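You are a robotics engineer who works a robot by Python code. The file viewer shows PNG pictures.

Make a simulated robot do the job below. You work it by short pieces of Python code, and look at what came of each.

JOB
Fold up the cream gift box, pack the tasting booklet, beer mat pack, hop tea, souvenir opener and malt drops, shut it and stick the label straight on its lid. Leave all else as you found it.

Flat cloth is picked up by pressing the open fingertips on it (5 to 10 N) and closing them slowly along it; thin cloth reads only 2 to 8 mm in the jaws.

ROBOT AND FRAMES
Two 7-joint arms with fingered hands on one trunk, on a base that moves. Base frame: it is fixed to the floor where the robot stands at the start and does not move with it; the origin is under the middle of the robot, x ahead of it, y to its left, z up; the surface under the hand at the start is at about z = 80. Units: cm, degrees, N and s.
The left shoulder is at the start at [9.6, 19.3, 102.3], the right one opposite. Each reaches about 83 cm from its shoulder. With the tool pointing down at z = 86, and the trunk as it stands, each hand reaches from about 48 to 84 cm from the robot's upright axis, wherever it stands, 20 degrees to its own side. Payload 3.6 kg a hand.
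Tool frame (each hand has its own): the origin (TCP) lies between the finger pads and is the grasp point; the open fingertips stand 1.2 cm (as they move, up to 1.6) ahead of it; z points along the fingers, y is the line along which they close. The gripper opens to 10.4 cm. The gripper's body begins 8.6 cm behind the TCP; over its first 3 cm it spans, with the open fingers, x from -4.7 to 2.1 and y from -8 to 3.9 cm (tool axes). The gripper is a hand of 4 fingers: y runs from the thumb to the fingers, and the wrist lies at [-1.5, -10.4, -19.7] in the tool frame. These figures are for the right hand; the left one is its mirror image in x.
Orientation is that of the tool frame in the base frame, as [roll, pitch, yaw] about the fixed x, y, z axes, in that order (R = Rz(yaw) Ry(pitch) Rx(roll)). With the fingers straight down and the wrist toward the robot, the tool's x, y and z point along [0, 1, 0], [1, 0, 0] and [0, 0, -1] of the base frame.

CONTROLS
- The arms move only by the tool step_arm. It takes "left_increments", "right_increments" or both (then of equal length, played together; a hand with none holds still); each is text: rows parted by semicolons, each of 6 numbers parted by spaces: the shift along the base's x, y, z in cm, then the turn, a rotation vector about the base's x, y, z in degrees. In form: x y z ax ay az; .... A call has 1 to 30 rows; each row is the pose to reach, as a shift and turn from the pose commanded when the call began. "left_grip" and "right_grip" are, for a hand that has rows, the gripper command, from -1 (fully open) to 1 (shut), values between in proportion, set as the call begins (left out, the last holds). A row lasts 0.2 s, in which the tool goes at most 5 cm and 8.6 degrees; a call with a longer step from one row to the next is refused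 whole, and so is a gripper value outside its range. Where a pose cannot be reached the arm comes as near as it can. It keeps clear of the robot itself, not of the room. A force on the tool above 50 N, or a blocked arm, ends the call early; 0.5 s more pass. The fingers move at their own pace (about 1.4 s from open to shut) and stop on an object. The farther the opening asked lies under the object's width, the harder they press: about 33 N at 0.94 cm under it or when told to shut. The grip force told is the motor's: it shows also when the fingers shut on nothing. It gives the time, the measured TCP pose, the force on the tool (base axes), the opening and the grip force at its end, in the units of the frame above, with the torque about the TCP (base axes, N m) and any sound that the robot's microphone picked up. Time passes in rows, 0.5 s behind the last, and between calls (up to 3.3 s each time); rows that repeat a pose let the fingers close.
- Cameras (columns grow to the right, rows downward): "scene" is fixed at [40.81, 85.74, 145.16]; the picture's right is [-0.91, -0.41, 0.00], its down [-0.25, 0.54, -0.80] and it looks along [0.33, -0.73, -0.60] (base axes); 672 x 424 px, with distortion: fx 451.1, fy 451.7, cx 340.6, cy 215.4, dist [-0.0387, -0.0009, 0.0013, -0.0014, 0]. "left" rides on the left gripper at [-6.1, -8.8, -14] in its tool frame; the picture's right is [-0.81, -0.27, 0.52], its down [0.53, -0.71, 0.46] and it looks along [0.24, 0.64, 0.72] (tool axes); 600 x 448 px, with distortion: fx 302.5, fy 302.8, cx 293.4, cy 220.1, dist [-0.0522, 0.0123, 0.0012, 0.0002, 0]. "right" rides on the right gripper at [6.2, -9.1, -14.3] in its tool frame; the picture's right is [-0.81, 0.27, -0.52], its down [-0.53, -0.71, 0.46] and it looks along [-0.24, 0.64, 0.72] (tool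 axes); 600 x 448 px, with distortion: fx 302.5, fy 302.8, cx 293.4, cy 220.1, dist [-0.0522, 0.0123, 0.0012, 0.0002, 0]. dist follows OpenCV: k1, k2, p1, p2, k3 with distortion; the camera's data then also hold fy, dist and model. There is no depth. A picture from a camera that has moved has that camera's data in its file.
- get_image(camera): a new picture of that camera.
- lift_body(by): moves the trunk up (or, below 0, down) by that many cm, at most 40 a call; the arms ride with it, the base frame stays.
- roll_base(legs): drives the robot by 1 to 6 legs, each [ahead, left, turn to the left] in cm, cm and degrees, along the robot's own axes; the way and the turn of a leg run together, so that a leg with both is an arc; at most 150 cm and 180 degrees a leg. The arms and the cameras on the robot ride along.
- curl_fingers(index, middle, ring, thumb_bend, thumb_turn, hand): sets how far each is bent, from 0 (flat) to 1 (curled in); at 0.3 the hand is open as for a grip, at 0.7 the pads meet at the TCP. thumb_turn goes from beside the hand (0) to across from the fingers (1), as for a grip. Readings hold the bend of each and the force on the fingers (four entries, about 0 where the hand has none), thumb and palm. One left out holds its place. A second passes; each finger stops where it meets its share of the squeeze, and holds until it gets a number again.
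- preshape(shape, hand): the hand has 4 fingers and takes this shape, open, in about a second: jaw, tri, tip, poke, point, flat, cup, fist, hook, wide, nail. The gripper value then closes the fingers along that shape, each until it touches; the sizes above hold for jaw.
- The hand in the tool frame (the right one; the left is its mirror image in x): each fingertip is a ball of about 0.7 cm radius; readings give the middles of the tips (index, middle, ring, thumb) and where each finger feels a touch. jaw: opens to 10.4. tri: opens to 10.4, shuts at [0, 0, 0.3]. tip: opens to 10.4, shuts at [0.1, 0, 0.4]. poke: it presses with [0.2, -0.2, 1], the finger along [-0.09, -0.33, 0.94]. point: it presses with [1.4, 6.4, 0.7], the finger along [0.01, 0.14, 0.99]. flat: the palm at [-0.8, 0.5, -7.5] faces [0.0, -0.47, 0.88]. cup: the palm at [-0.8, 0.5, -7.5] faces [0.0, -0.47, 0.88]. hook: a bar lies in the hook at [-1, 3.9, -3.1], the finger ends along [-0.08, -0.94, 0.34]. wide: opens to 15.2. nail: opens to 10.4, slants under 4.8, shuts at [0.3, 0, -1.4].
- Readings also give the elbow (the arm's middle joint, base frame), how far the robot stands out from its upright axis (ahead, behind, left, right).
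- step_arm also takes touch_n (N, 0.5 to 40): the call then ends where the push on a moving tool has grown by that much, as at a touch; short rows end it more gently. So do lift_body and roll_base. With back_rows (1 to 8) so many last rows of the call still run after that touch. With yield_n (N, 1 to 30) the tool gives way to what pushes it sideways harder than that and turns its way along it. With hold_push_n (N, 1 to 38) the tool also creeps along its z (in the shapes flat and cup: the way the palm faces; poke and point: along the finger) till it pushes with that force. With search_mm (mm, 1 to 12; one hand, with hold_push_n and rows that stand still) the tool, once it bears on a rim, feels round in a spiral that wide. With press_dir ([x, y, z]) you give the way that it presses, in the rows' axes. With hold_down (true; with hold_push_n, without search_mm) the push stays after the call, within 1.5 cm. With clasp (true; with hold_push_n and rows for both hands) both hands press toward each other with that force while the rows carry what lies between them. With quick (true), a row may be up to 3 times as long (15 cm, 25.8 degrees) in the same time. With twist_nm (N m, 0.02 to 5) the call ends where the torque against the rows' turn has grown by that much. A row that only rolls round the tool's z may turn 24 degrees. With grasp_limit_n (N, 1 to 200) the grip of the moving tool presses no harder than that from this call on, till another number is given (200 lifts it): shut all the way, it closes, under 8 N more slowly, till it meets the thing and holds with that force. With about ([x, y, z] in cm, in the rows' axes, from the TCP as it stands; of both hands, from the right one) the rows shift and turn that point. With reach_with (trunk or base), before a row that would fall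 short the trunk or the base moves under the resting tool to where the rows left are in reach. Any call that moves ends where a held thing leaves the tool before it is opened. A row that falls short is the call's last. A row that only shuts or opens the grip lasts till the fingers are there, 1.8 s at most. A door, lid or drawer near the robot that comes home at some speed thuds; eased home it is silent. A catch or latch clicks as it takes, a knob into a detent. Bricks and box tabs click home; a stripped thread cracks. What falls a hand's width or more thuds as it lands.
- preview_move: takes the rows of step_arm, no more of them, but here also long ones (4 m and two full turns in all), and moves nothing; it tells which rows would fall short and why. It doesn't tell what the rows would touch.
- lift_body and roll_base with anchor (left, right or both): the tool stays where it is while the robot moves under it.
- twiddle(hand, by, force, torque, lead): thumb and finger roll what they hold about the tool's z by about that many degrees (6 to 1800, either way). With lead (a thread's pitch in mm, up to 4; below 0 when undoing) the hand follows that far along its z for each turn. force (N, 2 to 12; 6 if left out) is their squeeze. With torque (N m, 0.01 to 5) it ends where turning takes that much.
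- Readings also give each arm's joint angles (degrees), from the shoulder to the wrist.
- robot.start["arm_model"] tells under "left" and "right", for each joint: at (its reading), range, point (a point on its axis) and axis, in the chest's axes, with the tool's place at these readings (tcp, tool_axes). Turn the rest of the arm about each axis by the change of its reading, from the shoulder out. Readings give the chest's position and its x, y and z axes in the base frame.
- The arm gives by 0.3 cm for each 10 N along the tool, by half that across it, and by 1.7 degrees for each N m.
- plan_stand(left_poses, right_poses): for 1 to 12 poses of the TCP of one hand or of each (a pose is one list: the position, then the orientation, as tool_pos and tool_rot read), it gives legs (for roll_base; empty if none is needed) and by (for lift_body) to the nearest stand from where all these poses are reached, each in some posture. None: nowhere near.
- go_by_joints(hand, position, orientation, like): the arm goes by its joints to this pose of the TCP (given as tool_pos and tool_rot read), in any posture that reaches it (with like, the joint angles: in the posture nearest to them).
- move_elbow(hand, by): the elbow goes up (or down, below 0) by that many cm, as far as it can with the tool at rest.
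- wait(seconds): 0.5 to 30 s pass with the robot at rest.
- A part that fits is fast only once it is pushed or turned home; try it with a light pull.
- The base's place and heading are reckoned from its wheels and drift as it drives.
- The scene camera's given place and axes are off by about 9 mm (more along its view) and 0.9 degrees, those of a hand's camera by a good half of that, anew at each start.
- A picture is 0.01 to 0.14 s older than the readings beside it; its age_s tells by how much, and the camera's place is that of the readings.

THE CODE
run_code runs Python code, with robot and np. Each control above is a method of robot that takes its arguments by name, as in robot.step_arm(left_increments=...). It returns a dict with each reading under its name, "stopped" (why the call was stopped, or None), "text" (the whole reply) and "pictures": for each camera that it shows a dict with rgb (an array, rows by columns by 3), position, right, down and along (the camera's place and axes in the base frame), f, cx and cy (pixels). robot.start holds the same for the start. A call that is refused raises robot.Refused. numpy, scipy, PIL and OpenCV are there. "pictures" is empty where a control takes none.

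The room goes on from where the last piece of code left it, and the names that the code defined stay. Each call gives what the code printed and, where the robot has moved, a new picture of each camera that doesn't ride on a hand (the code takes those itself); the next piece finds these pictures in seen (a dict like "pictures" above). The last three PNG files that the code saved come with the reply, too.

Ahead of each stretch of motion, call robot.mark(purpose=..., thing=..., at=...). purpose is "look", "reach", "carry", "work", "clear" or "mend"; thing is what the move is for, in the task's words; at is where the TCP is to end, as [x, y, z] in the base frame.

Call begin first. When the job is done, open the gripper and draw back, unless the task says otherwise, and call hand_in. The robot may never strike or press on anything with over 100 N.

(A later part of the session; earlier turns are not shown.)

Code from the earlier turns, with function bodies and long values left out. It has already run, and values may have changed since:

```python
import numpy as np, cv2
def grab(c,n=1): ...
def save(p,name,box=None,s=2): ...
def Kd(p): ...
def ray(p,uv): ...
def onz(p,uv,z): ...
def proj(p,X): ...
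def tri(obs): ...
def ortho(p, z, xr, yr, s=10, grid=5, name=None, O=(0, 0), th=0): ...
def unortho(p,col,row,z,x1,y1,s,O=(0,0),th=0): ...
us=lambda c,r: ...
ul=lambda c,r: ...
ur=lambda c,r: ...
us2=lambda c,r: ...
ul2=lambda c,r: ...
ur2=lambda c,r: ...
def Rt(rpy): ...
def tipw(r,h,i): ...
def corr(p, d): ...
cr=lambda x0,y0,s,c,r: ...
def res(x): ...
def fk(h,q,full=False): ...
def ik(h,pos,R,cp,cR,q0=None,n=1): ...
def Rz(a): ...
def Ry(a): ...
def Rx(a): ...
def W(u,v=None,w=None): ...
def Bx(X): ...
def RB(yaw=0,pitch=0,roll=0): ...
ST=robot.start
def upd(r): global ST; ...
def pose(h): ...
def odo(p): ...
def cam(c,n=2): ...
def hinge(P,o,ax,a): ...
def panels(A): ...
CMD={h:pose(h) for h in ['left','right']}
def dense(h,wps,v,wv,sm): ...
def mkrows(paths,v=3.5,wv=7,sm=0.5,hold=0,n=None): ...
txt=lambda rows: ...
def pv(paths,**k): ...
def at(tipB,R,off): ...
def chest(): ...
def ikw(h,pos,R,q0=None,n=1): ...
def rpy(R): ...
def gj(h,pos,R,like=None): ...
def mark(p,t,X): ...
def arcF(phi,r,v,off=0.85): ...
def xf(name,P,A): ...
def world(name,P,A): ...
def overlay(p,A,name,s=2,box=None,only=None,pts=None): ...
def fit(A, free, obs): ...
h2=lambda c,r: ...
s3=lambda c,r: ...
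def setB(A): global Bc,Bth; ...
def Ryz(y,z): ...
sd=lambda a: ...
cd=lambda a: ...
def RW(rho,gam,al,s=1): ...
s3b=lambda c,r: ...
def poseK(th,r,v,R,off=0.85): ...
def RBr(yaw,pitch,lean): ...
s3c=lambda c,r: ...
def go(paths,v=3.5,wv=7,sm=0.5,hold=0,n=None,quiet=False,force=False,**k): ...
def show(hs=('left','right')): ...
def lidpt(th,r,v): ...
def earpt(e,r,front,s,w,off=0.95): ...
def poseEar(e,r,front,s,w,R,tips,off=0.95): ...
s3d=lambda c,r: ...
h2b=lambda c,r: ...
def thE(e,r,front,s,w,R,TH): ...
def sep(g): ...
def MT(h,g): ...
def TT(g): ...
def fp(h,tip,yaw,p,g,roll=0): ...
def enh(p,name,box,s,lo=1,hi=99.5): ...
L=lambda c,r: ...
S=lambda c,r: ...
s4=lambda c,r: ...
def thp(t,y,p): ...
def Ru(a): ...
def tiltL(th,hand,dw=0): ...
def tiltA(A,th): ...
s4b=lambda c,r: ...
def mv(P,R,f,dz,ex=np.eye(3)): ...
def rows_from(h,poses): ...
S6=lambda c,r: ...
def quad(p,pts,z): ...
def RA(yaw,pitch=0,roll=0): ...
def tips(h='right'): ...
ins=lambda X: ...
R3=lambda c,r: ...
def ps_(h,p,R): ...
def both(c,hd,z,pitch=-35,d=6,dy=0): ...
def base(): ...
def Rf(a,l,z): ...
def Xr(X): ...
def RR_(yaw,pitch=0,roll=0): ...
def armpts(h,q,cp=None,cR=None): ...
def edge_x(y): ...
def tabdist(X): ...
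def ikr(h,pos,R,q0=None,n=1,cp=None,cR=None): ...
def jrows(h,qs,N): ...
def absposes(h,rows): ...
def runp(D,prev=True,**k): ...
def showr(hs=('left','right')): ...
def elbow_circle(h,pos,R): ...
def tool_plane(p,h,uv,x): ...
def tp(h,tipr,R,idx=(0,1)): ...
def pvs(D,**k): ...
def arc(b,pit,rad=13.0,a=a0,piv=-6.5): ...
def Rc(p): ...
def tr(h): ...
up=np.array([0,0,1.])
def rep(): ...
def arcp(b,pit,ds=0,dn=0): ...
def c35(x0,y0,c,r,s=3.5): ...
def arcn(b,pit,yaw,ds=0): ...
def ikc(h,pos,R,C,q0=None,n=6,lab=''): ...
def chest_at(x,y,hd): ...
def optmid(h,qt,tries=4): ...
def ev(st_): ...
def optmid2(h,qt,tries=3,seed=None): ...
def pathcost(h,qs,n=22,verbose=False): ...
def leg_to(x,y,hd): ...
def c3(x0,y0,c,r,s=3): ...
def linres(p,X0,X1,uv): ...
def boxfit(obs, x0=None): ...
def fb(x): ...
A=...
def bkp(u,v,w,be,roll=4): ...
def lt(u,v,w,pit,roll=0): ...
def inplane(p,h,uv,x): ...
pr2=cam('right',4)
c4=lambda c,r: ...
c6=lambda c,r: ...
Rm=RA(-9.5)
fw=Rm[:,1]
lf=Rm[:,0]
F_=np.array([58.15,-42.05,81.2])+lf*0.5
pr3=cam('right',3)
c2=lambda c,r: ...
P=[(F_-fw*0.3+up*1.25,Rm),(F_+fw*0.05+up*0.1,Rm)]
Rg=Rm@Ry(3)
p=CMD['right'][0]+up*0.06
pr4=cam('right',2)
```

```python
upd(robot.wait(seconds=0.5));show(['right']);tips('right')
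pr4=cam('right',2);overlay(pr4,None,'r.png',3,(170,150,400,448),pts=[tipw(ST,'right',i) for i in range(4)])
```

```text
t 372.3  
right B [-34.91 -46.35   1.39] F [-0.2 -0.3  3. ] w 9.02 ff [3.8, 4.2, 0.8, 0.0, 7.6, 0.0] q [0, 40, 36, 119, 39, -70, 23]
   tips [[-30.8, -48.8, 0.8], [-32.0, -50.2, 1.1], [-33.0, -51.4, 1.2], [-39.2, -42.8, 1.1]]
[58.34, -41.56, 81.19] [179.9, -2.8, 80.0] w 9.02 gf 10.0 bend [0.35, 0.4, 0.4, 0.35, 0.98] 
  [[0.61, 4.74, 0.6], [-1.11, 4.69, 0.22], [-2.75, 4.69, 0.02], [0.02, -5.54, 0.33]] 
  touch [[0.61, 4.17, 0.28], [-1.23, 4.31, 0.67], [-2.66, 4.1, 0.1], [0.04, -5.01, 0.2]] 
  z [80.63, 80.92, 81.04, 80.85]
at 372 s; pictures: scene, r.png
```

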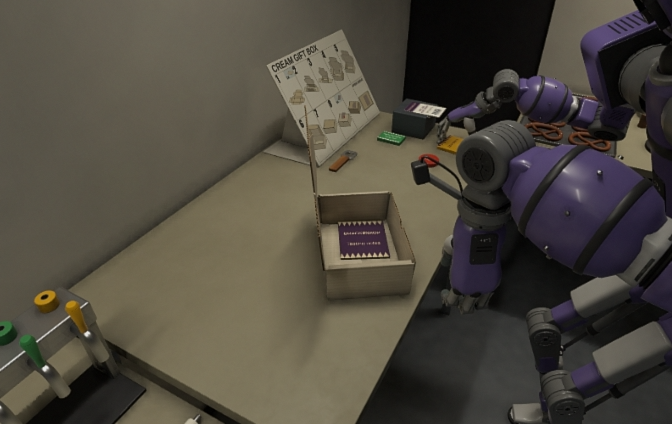

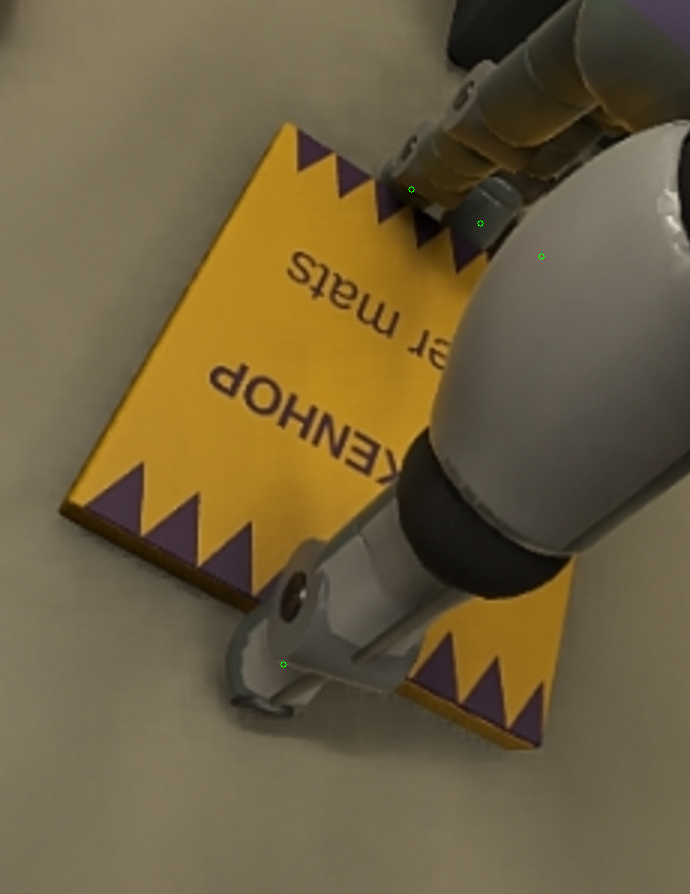

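```python
p,R=CMD['right']
mark('carry','beer mat pack',W(0,-4,2.2))
go({'right':[(p+up*0.9-fw*0.3,R,0.6),(p+up*2.8-fw*1.6+lf*1.5,R,1.5)]});tips('right')
pr4=cam('right',2);ps=cam('scene',2);overlay(pr4,None,'r.png',3,(170,150,400,448),pts=[tipw(ST,'right',i) for i in range(4)]);save(ps,'s.png',(370,70,510,190),7)
```

```text
t 373.7  
right B [-35.48 -44.09   4.18] F [ 0.4  1.1 -0.1] w 9.14 ff [3.8, 3.7, 1.2, 0.1, 8.6, 0.0] q [-2, 40, 38, 126, 39, -76, 26]
   tips [[-31.5, -46.6, 3.6], [-32.7, -47.8, 3.8], [-33.8, -49.0, 4.1], [-39.8, -40.6, 3.9]]
[56.74, -39.86, 83.98] [-180.0, -2.8, 79.8] w 9.14 gf 9.7 bend [0.36, 0.41, 0.41, 0.33, 0.98] 
  [[0.6, 4.68, 0.61], [-1.1, 4.5, 0.36], [-2.76, 4.47, -0.01], [0.02, -5.54, 0.33]] 
  touch [[0.58, 4.1, 0.31], [-1.08, 3.91, 0.37], [-2.72, 3.9, 0.1], [-0.01, -5.17, 0.27]] 
  z [83.4, 83.57, 83.86, 83.65]
at 374 s; pictures: scene, r.png, s.png
```

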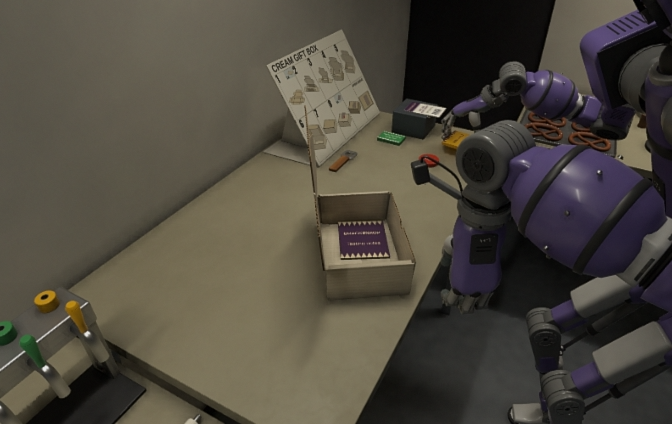

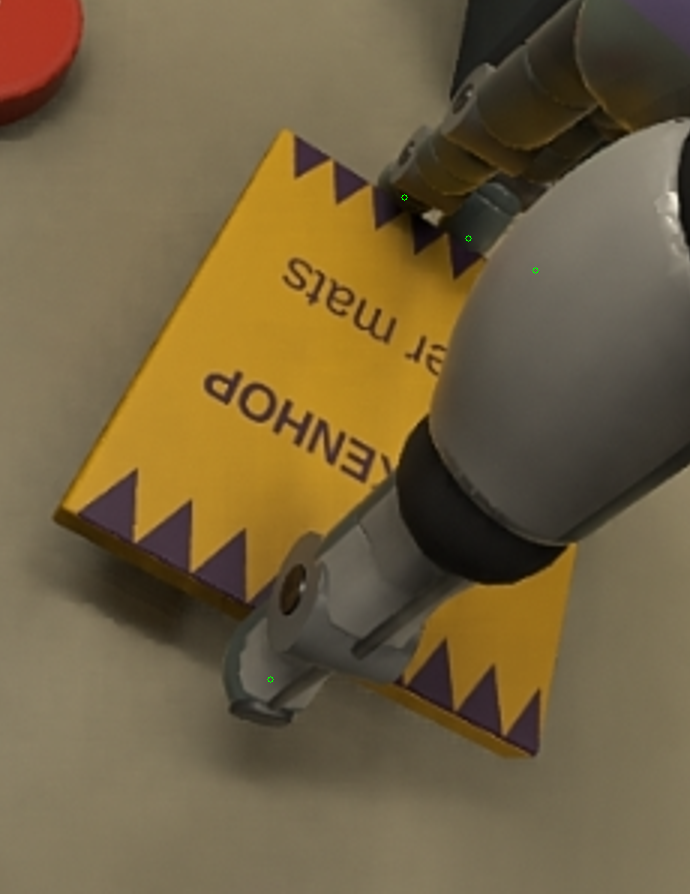

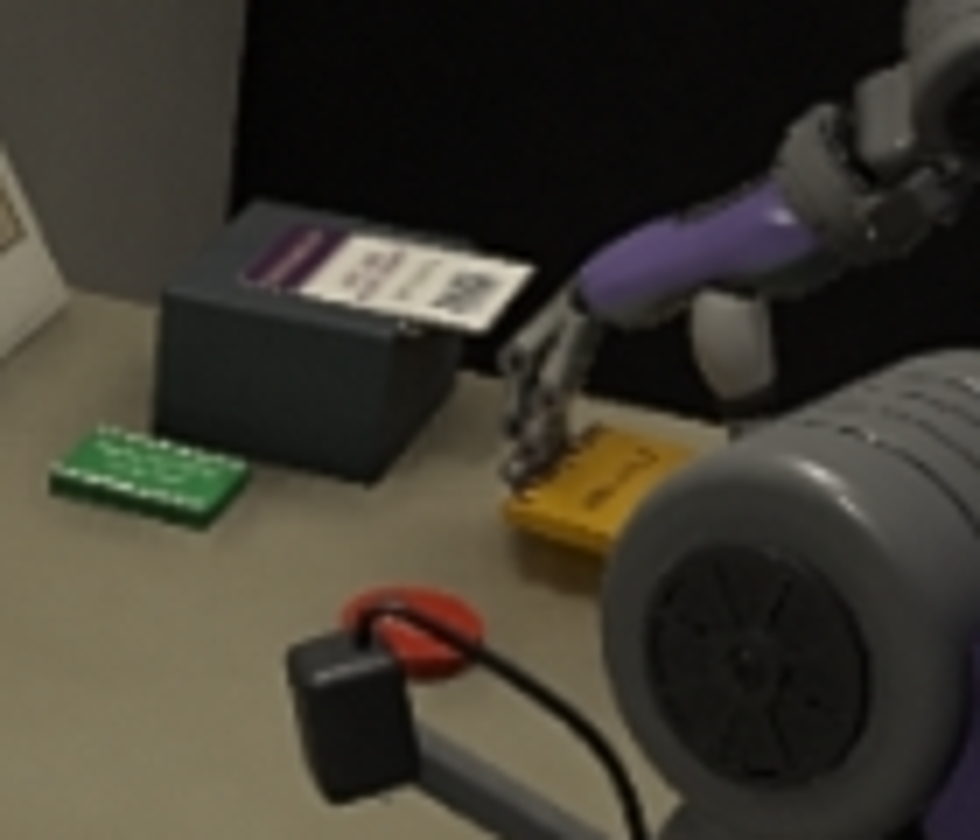

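```python
Rq=RB(0)@Ry(3)
P=[(np.array([60,-31,87.5]),RA(-3)@Ry(3)),(np.array([66,-12,91.]),RA(16)@Ry(3)),(W(-0.5,-13,11.6),Rq),(W(0.1,-5.2,11.2),Rq,2.5),(W(0.2,-4.4,8),Rq,2),(W(0.3,-4.4,3.4),Rq,2)]
go({'right':P},v=3.2,sm=0.45);tips('right')
pr4=cam('right',2);pl4=cam('left',2);overlay(pr4,A,'r.png',2,only=['base','F','K']);save(pl4,'l.png',(380,240,600,448),4)
```

```text
t 379.5  
right B [ 0.17 -4.29  3.31] F [ 0.3  0.7 -0.3] w 9.21 ff [3.2, 4.0, 0.8, 0.0, 7.8, 0.0] q [73, 7, -42, 82, 18, -77, 30]
   tips [[4.9, -3.8, 2.7], [4.7, -5.4, 2.9], [4.6, -7.1, 3.0], [-5.4, -4.2, 3.0]]
[68.63, 12.23, 83.11] [-179.9, -3.0, 118.4] w 9.21 gf 9.6 bend [0.36, 0.41, 0.41, 0.32, 0.98] 
  [[0.49, 4.71, 0.64], [-1.1, 4.5, 0.36], [-2.77, 4.5, 0.2], [0.02, -5.54, 0.33]] 
  touch [[0.65, 4.11, 0.41], [-1.05, 4.05, 0.45], [-2.79, 3.96, 0.24], [-0.03, -5.12, 0.4]] 
  z [82.49, 82.69, 82.76, 82.79]
at 380 s; pictures: scene, r.png, l.png
```

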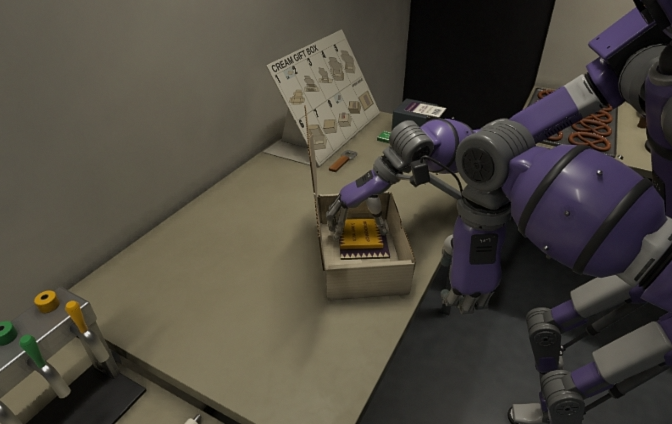

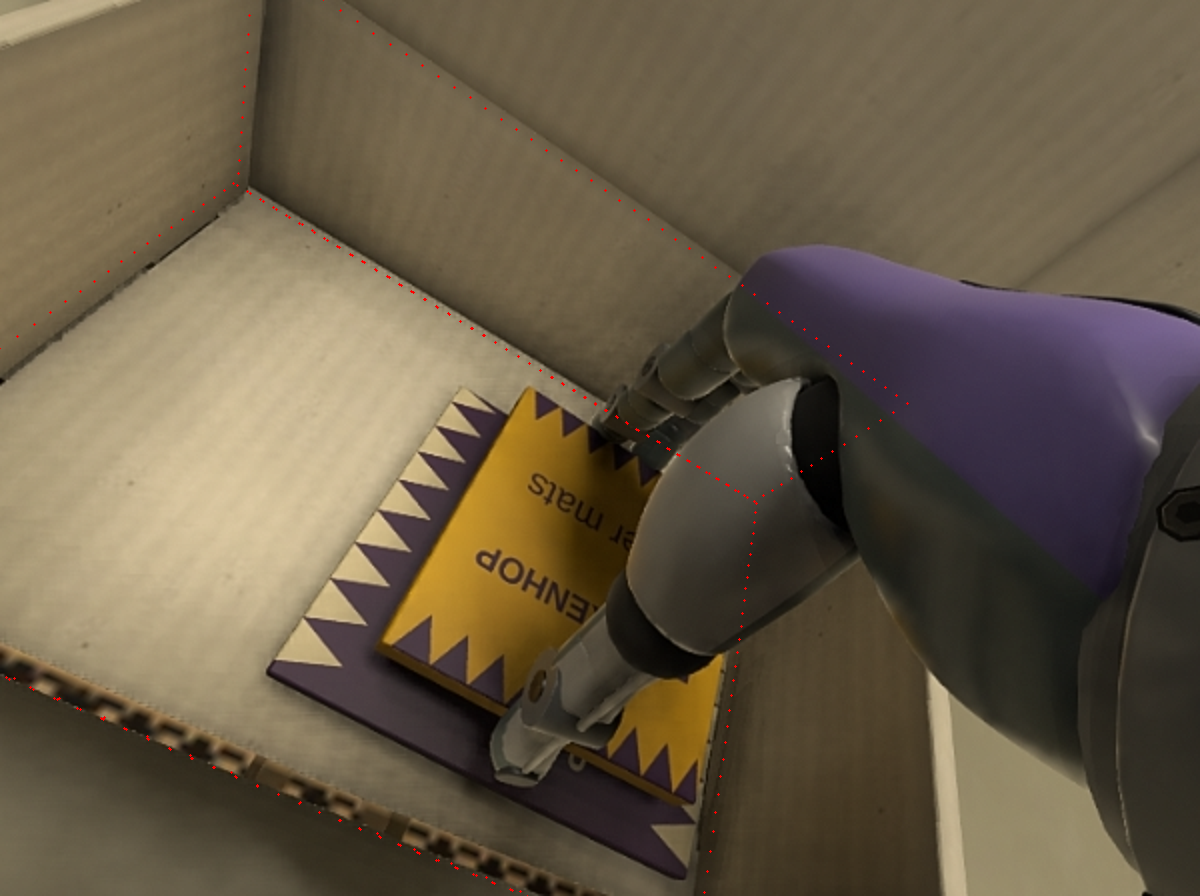

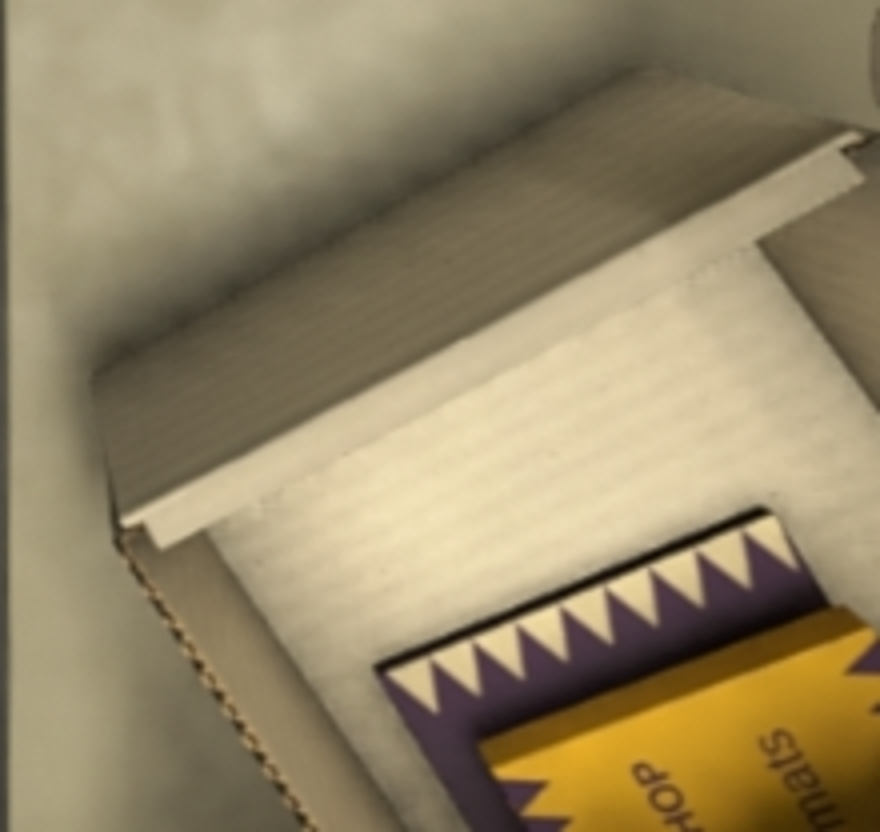

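```python
go({'right':[(W(0.5,-4.4,2.42),Rq)]},n=3,sm=0);
go({'right':[(W(0.3,-4.4,2.5),Rq)]},n=1,sm=0,hold=1,right_grip=-0.3);tips('right')
pr4=cam('right',2);save(pr4,'r.png',None,1.6)
```

```text
t 380.7  
right B [ 0.35 -4.39  2.36] F [-0.3  0.7  1.5] w 9.24 ff [0.9, 4.7, 1.4, 0.1, 7.8, 0.0] q [73, 8, -43, 81, 19, -75, 31]
   tips [[5.1, -3.9, 1.8], [4.9, -5.6, 1.9], [4.8, -7.2, 2.0], [-5.2, -4.3, 2.1]]
t 381.6  
right B [ 0.14 -4.2   2.42] F [0.2 0.7 0.8] w 9.66 ff [0.0, 0.1, 0.1, 0.0, 0.0, 0.1] q [73, 8, -43, 81, 19, -76, 32]
   tips [[5.2, -3.6, 1.9], [5.0, -5.4, 1.9], [4.9, -7.0, 2.2], [-5.6, -4.1, 2.3]]
[68.56, 12.3, 82.22] [-179.8, -3.0, 118.4] w 9.66 gf 0.1 bend [0.35, 0.38, 0.39, 0.31, 0.97] 
  [[0.6, 5.03, 0.51], [-1.13, 4.82, 0.42], [-2.74, 4.78, 0.01], [-0.01, -5.75, 0.16]] 
  touch None 
  z [81.72, 81.72, 82.05, 82.08]
at 382 s; pictures: scene, r.png
```

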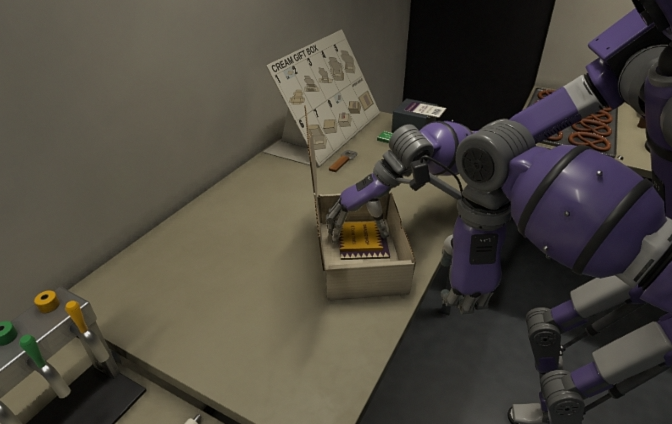

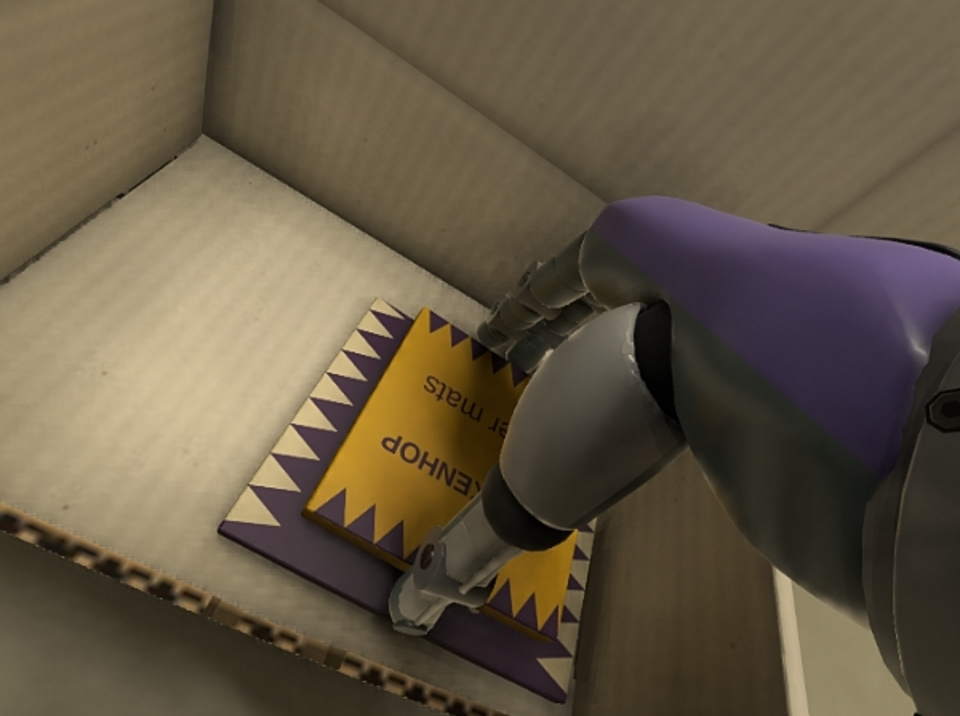

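```python
Rt_=RA(-5);Ft=np.array([77.7,-37.85,81.2])
P=[(W(0.1,-4.2,5),Rq,2),(W(-0.2,-4.4,10.6),RB(0)),(W(-4,-14,11.5),RB(-5)),(np.array([76.5,-28,90]),RA(0)),(Ft+[0,0.8,6],Rt_),(Ft+[0,0.1,2.6],Rt_,2.5)]
mark('reach','hop tea',Ft);go({'right':P},v=4.3,right_grip=-0.24);tips('right')
pr5=cam('right',3);ps=cam('scene',3);overlay(pr5,None,'r.png',2,pts=[tipw(ST,'right',i) for i in range(4)])
```

```text
t 385.7  
right B [-16.33 -52.45   3.87] F [-0.2 -0.3  0.7] w 9.48 ff [0.0, 0.1, 0.0, 0.1, 0.1, 0.1] q [52, 52, -8, 82, 40, -68, 21]
   tips [[-11.5, -55.0, 3.5], [-12.5, -56.4, 3.4], [-13.4, -57.9, 3.7], [-20.8, -49.3, 3.6]]
[77.54, -37.89, 83.67] [-179.8, 0.0, 84.6] w 9.48 gf 0.1 bend [0.33, 0.34, 0.34, 0.34, 0.98] 
  [[0.61, 5.42, 0.34], [-1.1, 5.39, 0.41], [-2.8, 5.51, 0.12], [0.08, -5.45, 0.33]] 
  touch None 
  z [83.31, 83.24, 83.53, 83.36]
at 386 s; pictures: scene, r.png
```

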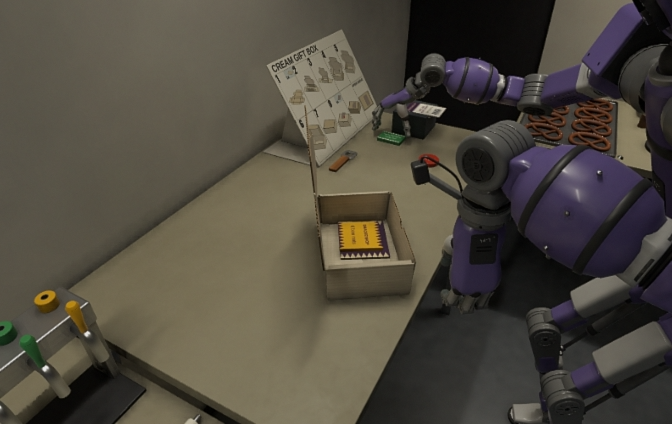

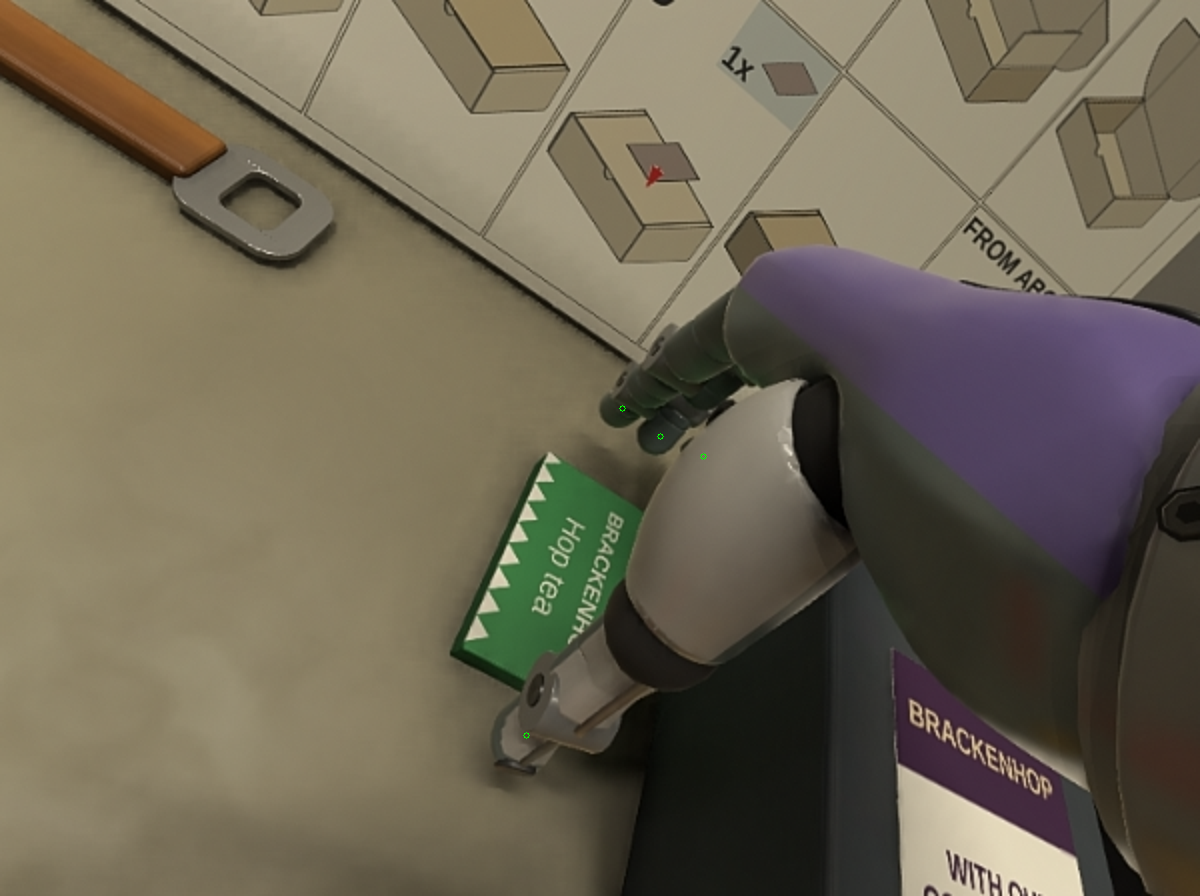

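```python
for nm,a,b in [('tea NL',c2(463,639),c4(560,220)),('tea FL',c2(548,452),c4(632,88))]:
    X,e=tri([(pr5,a),(pr2,b)]);print(nm,X.round(2),e,((X-Ft)@Rt_).round(2))
for z in (81.0,81.2): print([((onz(pr5,c2(*uv),z)[0]-Ft)@Rt_).round(2).tolist() for uv in [(463,639),(548,452),(640,510),(520,676)]])
print('disp foot',[onz(pr5,c2(*uv),79.9)[0].round(1) for uv in [(657,695),(622,890)]])
print('card foot',[onz(pr5,c2(*uv),79.9)[0].round(1) for uv in [(92,3),(640,366)]])
# card grid points from two views
for nm,a,b in [('g',c2(843,73),(594/1.6,215/1.6)),('g2',c2(484,234),(435/1.6,258/1.6)),('g3',c2(303,112),(368/1.6,208/1.6))]:
    X,e=tri([(pr5,a),(pr2,b)]);print(nm,X.round(1),e)
for nm,a,b in [('h1',c2(226,151),(340/1.6,216/1.6)),('h2',c2(190,172),(330/1.6,229/1.6)),('hole',c2(261,201),(352/1.6,239/1.6))]:
    X,e=tri([(pr5,a),(pr2,b)]);print(nm,X.round(1),e)
enh(pr2,'r.png',(140,80,260,180),9);enh(pr5,'l.png',(0,0,200,150),5)
```

```text
tea NL [ 74.4  -35.69  81.03] [array([-0.6, -0.2]), array([0.3, 0.1])] [ 1.86 -3.48  0.17]
tea FL [ 81.25 -36.32  81.4 ] [array([0.1, 0. ]), array([-0., -0.])] [ 1.83  3.4  -0.2 ]
[[1.81, -3.46, 0.2], [1.74, 3.72, 0.2], [-2.35, 3.72, 0.2], [-0.15, -3.65, 0.2]]
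[[1.86, -3.53, -0.0], [1.79, 3.56, 0.0], [-2.25, 3.56, 0.0], [-0.07, -3.71, -0.0]]
disp foot [array([ 75.5, -43.1,  79.9]), array([ 69.9, -42.9,  79.9])]
card foot [array([ 90.7, -14.5,  79.9]), array([ 89.3, -39.8,  79.9])]
g [ 97.  -40.9  92. ] [array([8.7, 9.4]), array([-4.4, -4.6])]
g2 [ 88.6 -30.9  82. ] [array([0.2, 0.7]), array([-0. , -0.3])]
g3 [ 89.4 -23.2  81.8] [array([0. , 0.3]), array([ 0. , -0.1])]
h1 [ 87.1 -21.7  80.5] [array([-0.3, -3.3]), array([-0.1,  1.5])]
h2 [ 85.2 -21.6  80.4] [array([0.1, 0.5]), array([ 0. , -0.2])]
hole [ 86.  -23.7  80.1] [array([-0.1, -0.7]), array([0. , 0.3])]
at 386 s; pictures: r.png, l.png
```

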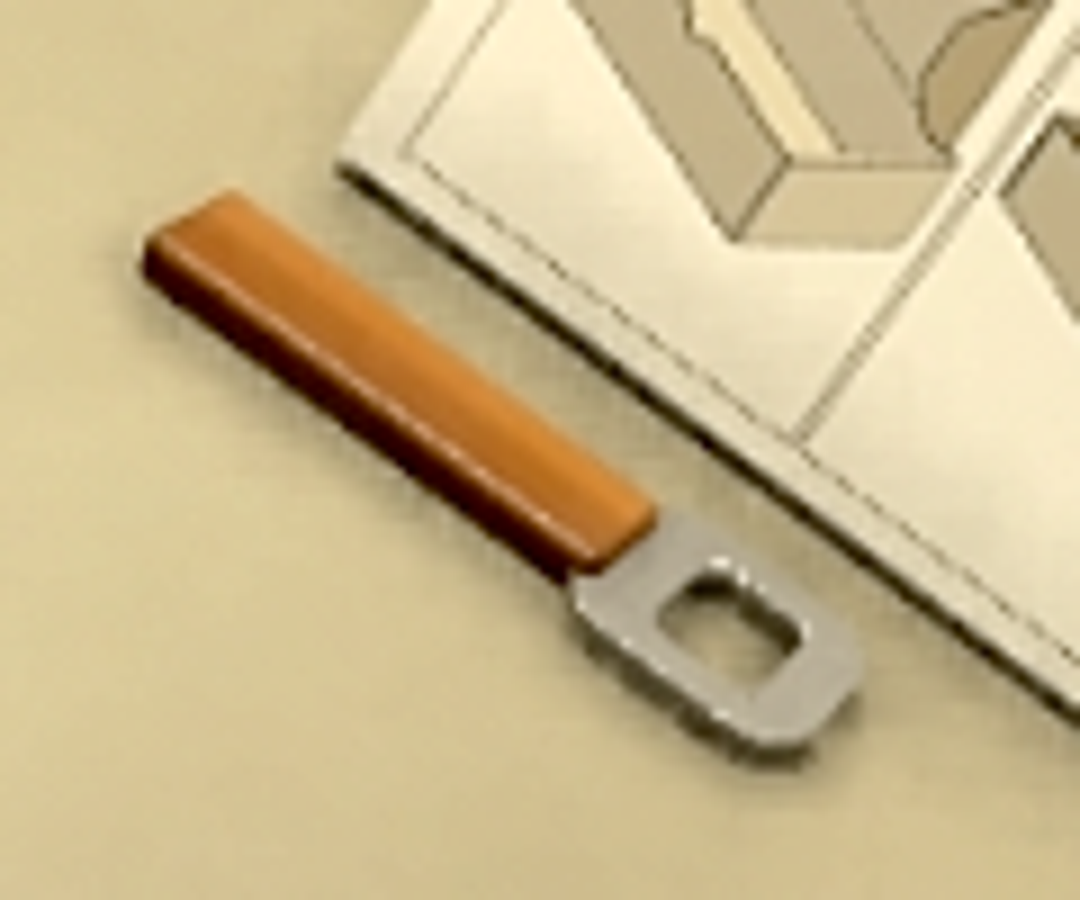

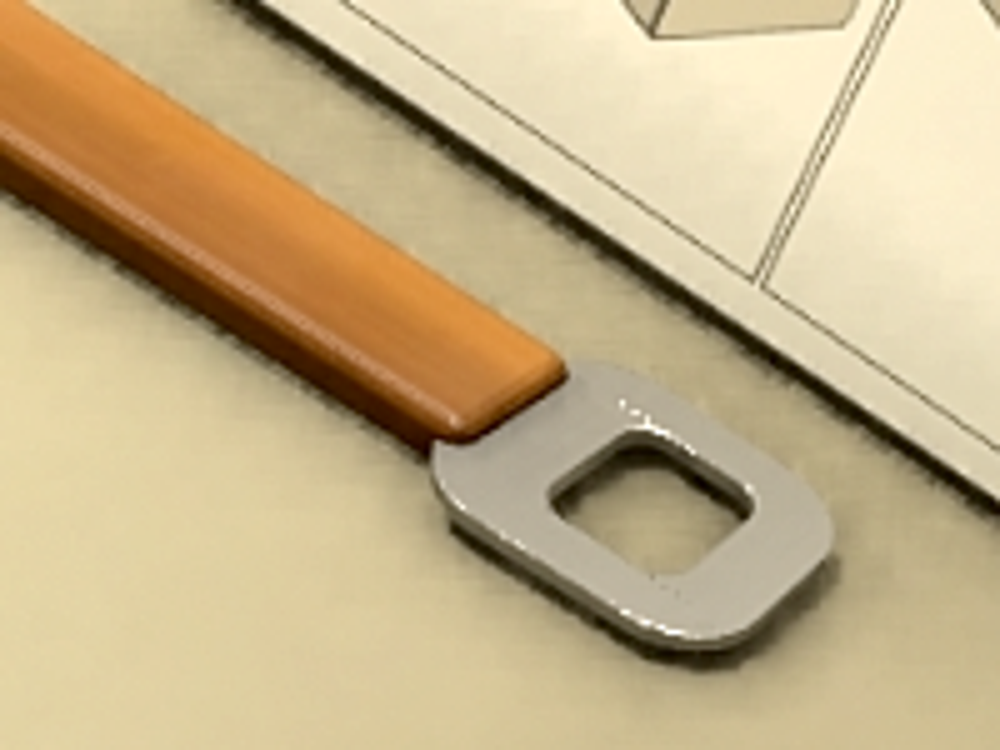

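```python
go({'right':[(Ft+[0.05,-0.1,0.15],Rt_@Ry(2))]},v=1.4,quiet=True)
upd(robot.step_arm(right_increments='0 0 0 0 0 0',right_grip=1,grasp_limit_n=10));show(['right']);tips('right')
pr4=cam('right',2);overlay(pr4,None,'r.png',3,(170,150,400,448),pts=[tipw(ST,'right',i) for i in range(4)])
```

```text
t 388.0  
right B [-16.32 -52.42   1.51] F [-0.8 -0.6  0.9] w 7.08 ff [2.8, 2.2, 0.9, 0.0, 5.1, 0.1] q [50, 51, -7, 79, 41, -63, 20]
   tips [[-12.5, -54.3, 1.2], [-13.4, -55.7, 1.1], [-14.4, -57.0, 1.4], [-19.9, -49.9, 1.3]]
[77.54, -37.86, 81.31] [-179.7, -2.1, 84.6] w 7.08 gf 10.1 bend [0.43, 0.43, 0.43, 0.43, 0.99] 
  [[0.59, 4.27, 0.35], [-1.11, 4.27, 0.31], [-2.72, 4.2, 0.01], [0.02, -4.37, 0.27]] 
  touch [[0.6, 3.64, 0.45], [-1.34, 3.92, 0.71], [-2.69, 3.69, -0.05], [-0.01, -3.72, 0.33]] 
  z [80.96, 80.94, 81.18, 81.06]
at 388 s; pictures: scene, r.png
```

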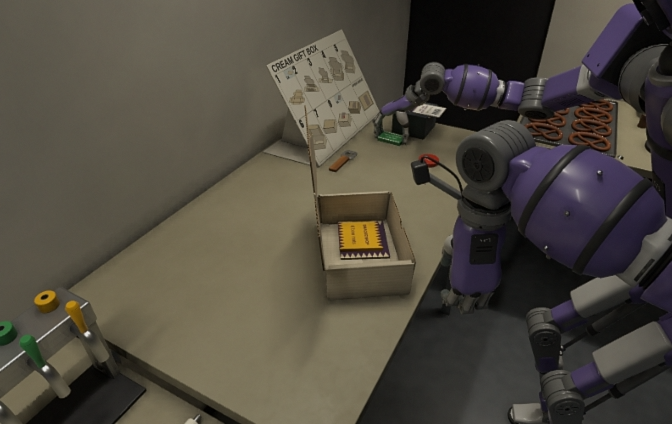

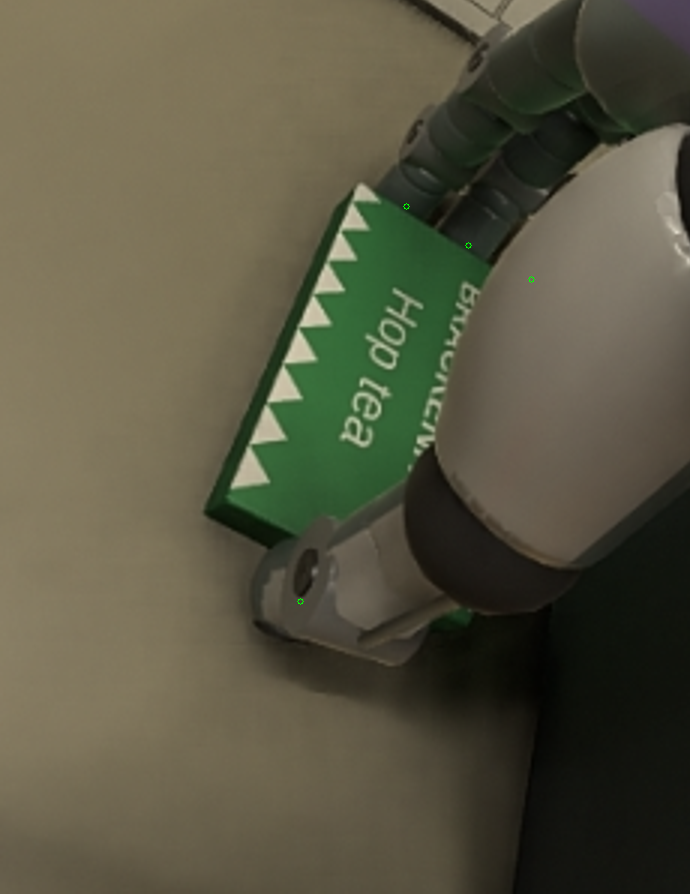

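```python
p,R=CMD['right'];Rq=RB(0)@Ry(2)
P=[(p+[0,0.2,1.5],R,1.2),(p+[-0.5,3,6],R),(np.array([74,-22,91]),RA(5)@Ry(2)),(W(-3.5,-12,11.8),RB(-3)@Ry(2)),(W(-0.2,3.5,11.2),Rq),(W(0.3,6.4,8),Rq,2.5),(W(0.4,6.5,3.2),Rq,2.5),(W(0.4,6.5,1.98),Rq,0.8)]
mark('carry','hop tea',P[-1][0]);go({'right':P},v=4,sm=0.45);tips('right')
pr4=cam('right',2);overlay(pr4,A,'r.png',2,only=['base'])
```

```text
t 393.2  
right B [0.36 6.64 1.97] F [-0.2 -0.8 -0.7] w 6.96 ff [4.9, 3.1, 0.9, 0.0, 9.0, 0.0] q [82, -1, -62, 72, 20, -74, 49]
   tips [[4.6, 7.2, 1.6], [4.6, 5.6, 1.4], [4.5, 3.9, 1.8], [-4.0, 6.7, 1.7]]
[63.5, 21.88, 81.77] [-179.6, -2.1, 118.4] w 6.96 gf 10.4 bend [0.43, 0.43, 0.43, 0.43, 0.99] 
  [[0.59, 4.27, 0.35], [-1.05, 4.22, 0.47], [-2.72, 4.2, 0.01], [-0.02, -4.36, 0.28]] 
  touch [[0.64, 3.72, 0.46], [-1.19, 3.71, 0.29], [-2.77, 3.7, 0.03], [0.06, -3.82, 0.28]] 
  z [81.41, 81.23, 81.63, 81.52]
at 393 s; pictures: scene, r.png
```

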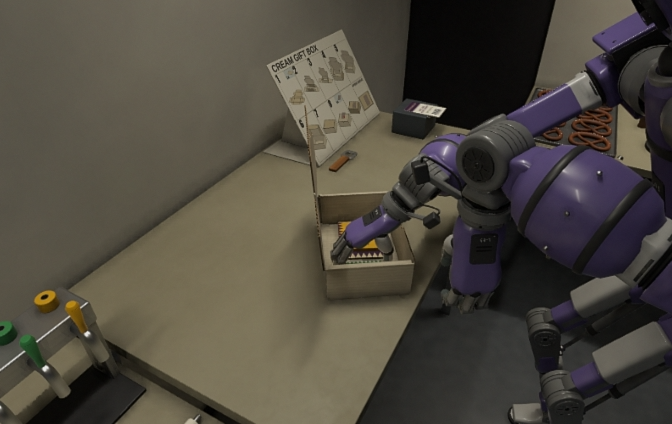

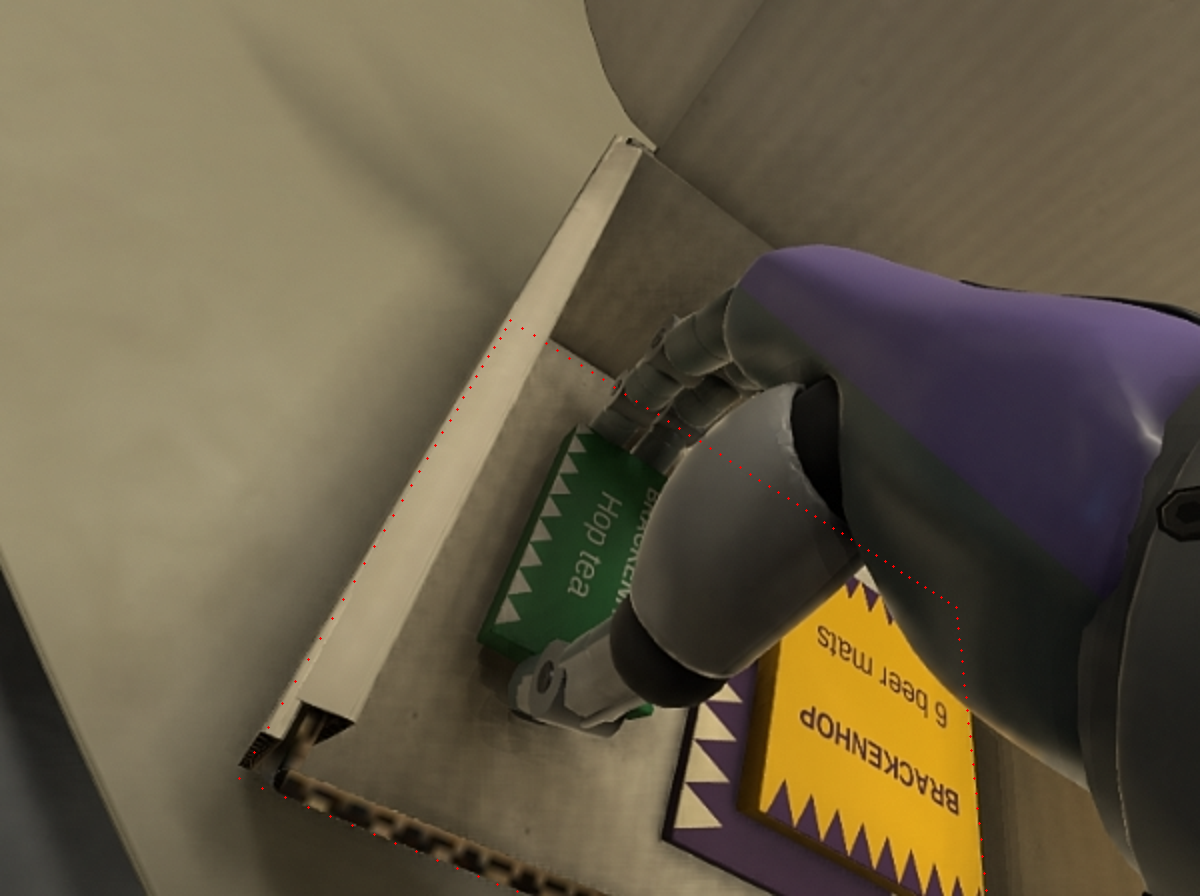

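```python
ps=cam('scene',3)
BL,e=tri([(ps,(318.5,166)),(pr2,c3(140,80,336,160,9))]);print(BL.round(1),e)
TR,e=tri([(ps,(342,30)),(pr2,(804/1.6,178/1.6))]);print(TR.round(1),e)
save(ps,'s.png',(310,135,370,180),16)
for z in (80.7,80.9): print([onz(pr2,c3(140,80,*uv,9),z)[0].round(2).tolist() for uv in [(150,238),(232,188),(655,508),(592,562)]])
print([onz(pr5,c3(0,0,*uv,5),80.85)[0].round(2).tolist() for uv in [(562,358),(455,428),(40,0),(0,130)]],'bottom',[onz(pr5,c3(0,0,*uv,5),79.95)[0].round(2).tolist() for uv in [(0,188),(425,452)]])
print('card foot',[onz(pr5,c2(*uv),80.3)[0].round(1) for uv in [(98,0),(640,362)]])
```

```text
[ 90.8 -13.9  80.3] [array([0.1, 0.3]), array([ 0.5, -0.5])]
[101.9 -56.4 106.4] [array([ 0.1, -0.3]), array([-0.6,  0.2])]
[[85.45, -13.41, 80.7], [87.74, -13.49, 80.7], [87.01, -21.65, 80.7], [84.88, -21.51, 80.7]]
[[85.19, -13.51, 80.9], [87.46, -13.58, 80.9], [86.73, -21.69, 80.9], [84.62, -21.55, 80.9]]
[[86.83, -21.8, 80.85], [84.67, -21.66, 80.85], [87.64, -14.32, 80.85], [85.23, -15.66, 80.85]] bottom [[85.22, -15.5, 79.95], [84.85, -21.15, 79.95]]
card foot [array([ 90.5, -14.9,  80.3]), array([ 89. , -39.5,  80.3])]
at 393 s; pictures: s.png
```

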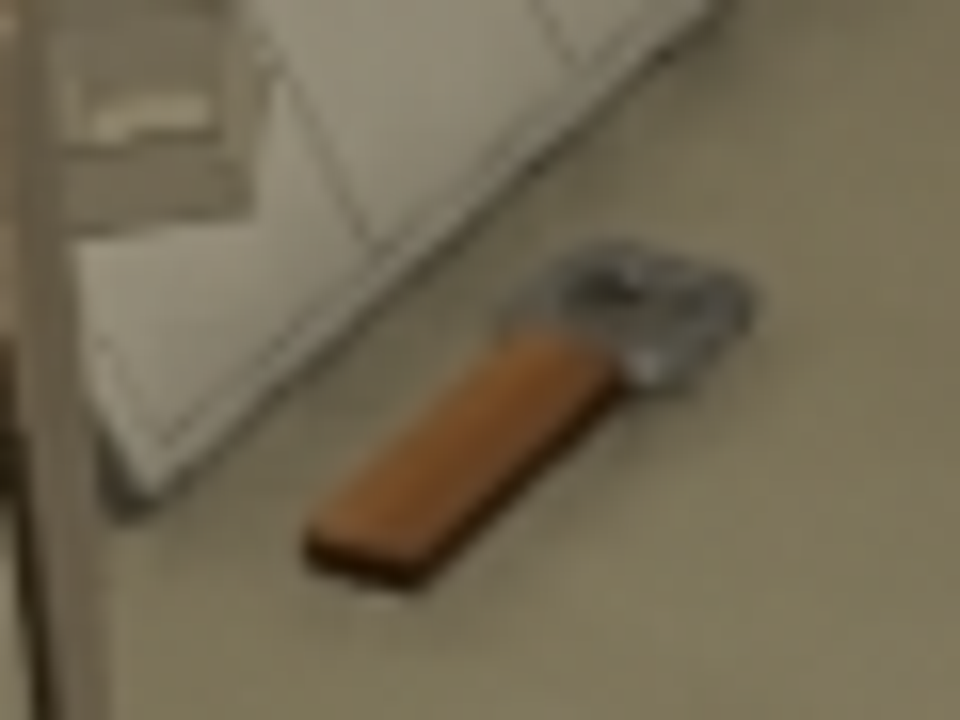

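```python
p,R=CMD['right']
go({'right':[(p-up*0.12,R)]},n=1,sm=0,hold=1,right_grip=-0.12,quiet=True)
mark('clear','hop tea',W(0.2,6.4,6));go({'right':[(W(0.3,6.45,5),RB(0))]},v=2,quiet=True)
Ro=RA(-4.7);Fo=np.array([84.9,-18.2,81.25])
P=[(W(0,5.5,10.8),RB(0)),(W(-2,-4,12),RB(-3)),(W(-3,-14,12),RB(-10)),(np.array([79,-14,89.5]),RA(2)),(Fo+[-1.2,0.5,5.5],Ro),(Fo+[-0.2,0,2.2],Ro,2.3)]
mark('reach','souvenir opener',Fo);go({'right':P},v=4.2,right_grip=0.26);tips('right')
pr6=cam('right',3);ps=cam('scene',3);overlay(pr6,None,'r.png',2,pts=[tipw(ST,'right',i) for i in range(4)]);save(ps,'s.png',(290,110,410,200),8)
```

```text
t 398.5  
right B [ -0.55 -38.82   3.62] F [ 0.1 -0.2  0. ] w 5.68 ff [0.0, 0.0, 0.1, 0.0, 0.1, 0.0] q [81, 35, -41, 66, 30, -68, 40]
   tips [[2.7, -40.4, 3.1], [1.8, -41.7, 3.2], [0.8, -43.1, 3.7], [-3.6, -36.8, 3.3]]
[84.74, -18.32, 83.42] [-179.8, -0.2, 85.0] w 5.68 gf 0.1 bend [0.48, 0.48, 0.48, 0.48, 1.0] 
  [[0.53, 3.55, 0.46], [-1.09, 3.58, 0.39], [-2.77, 3.52, -0.07], [-0.03, -3.64, 0.3]] 
  touch None 
  z [82.95, 83.01, 83.47, 83.13]
at 398 s; pictures: scene, r.png, s.png
```

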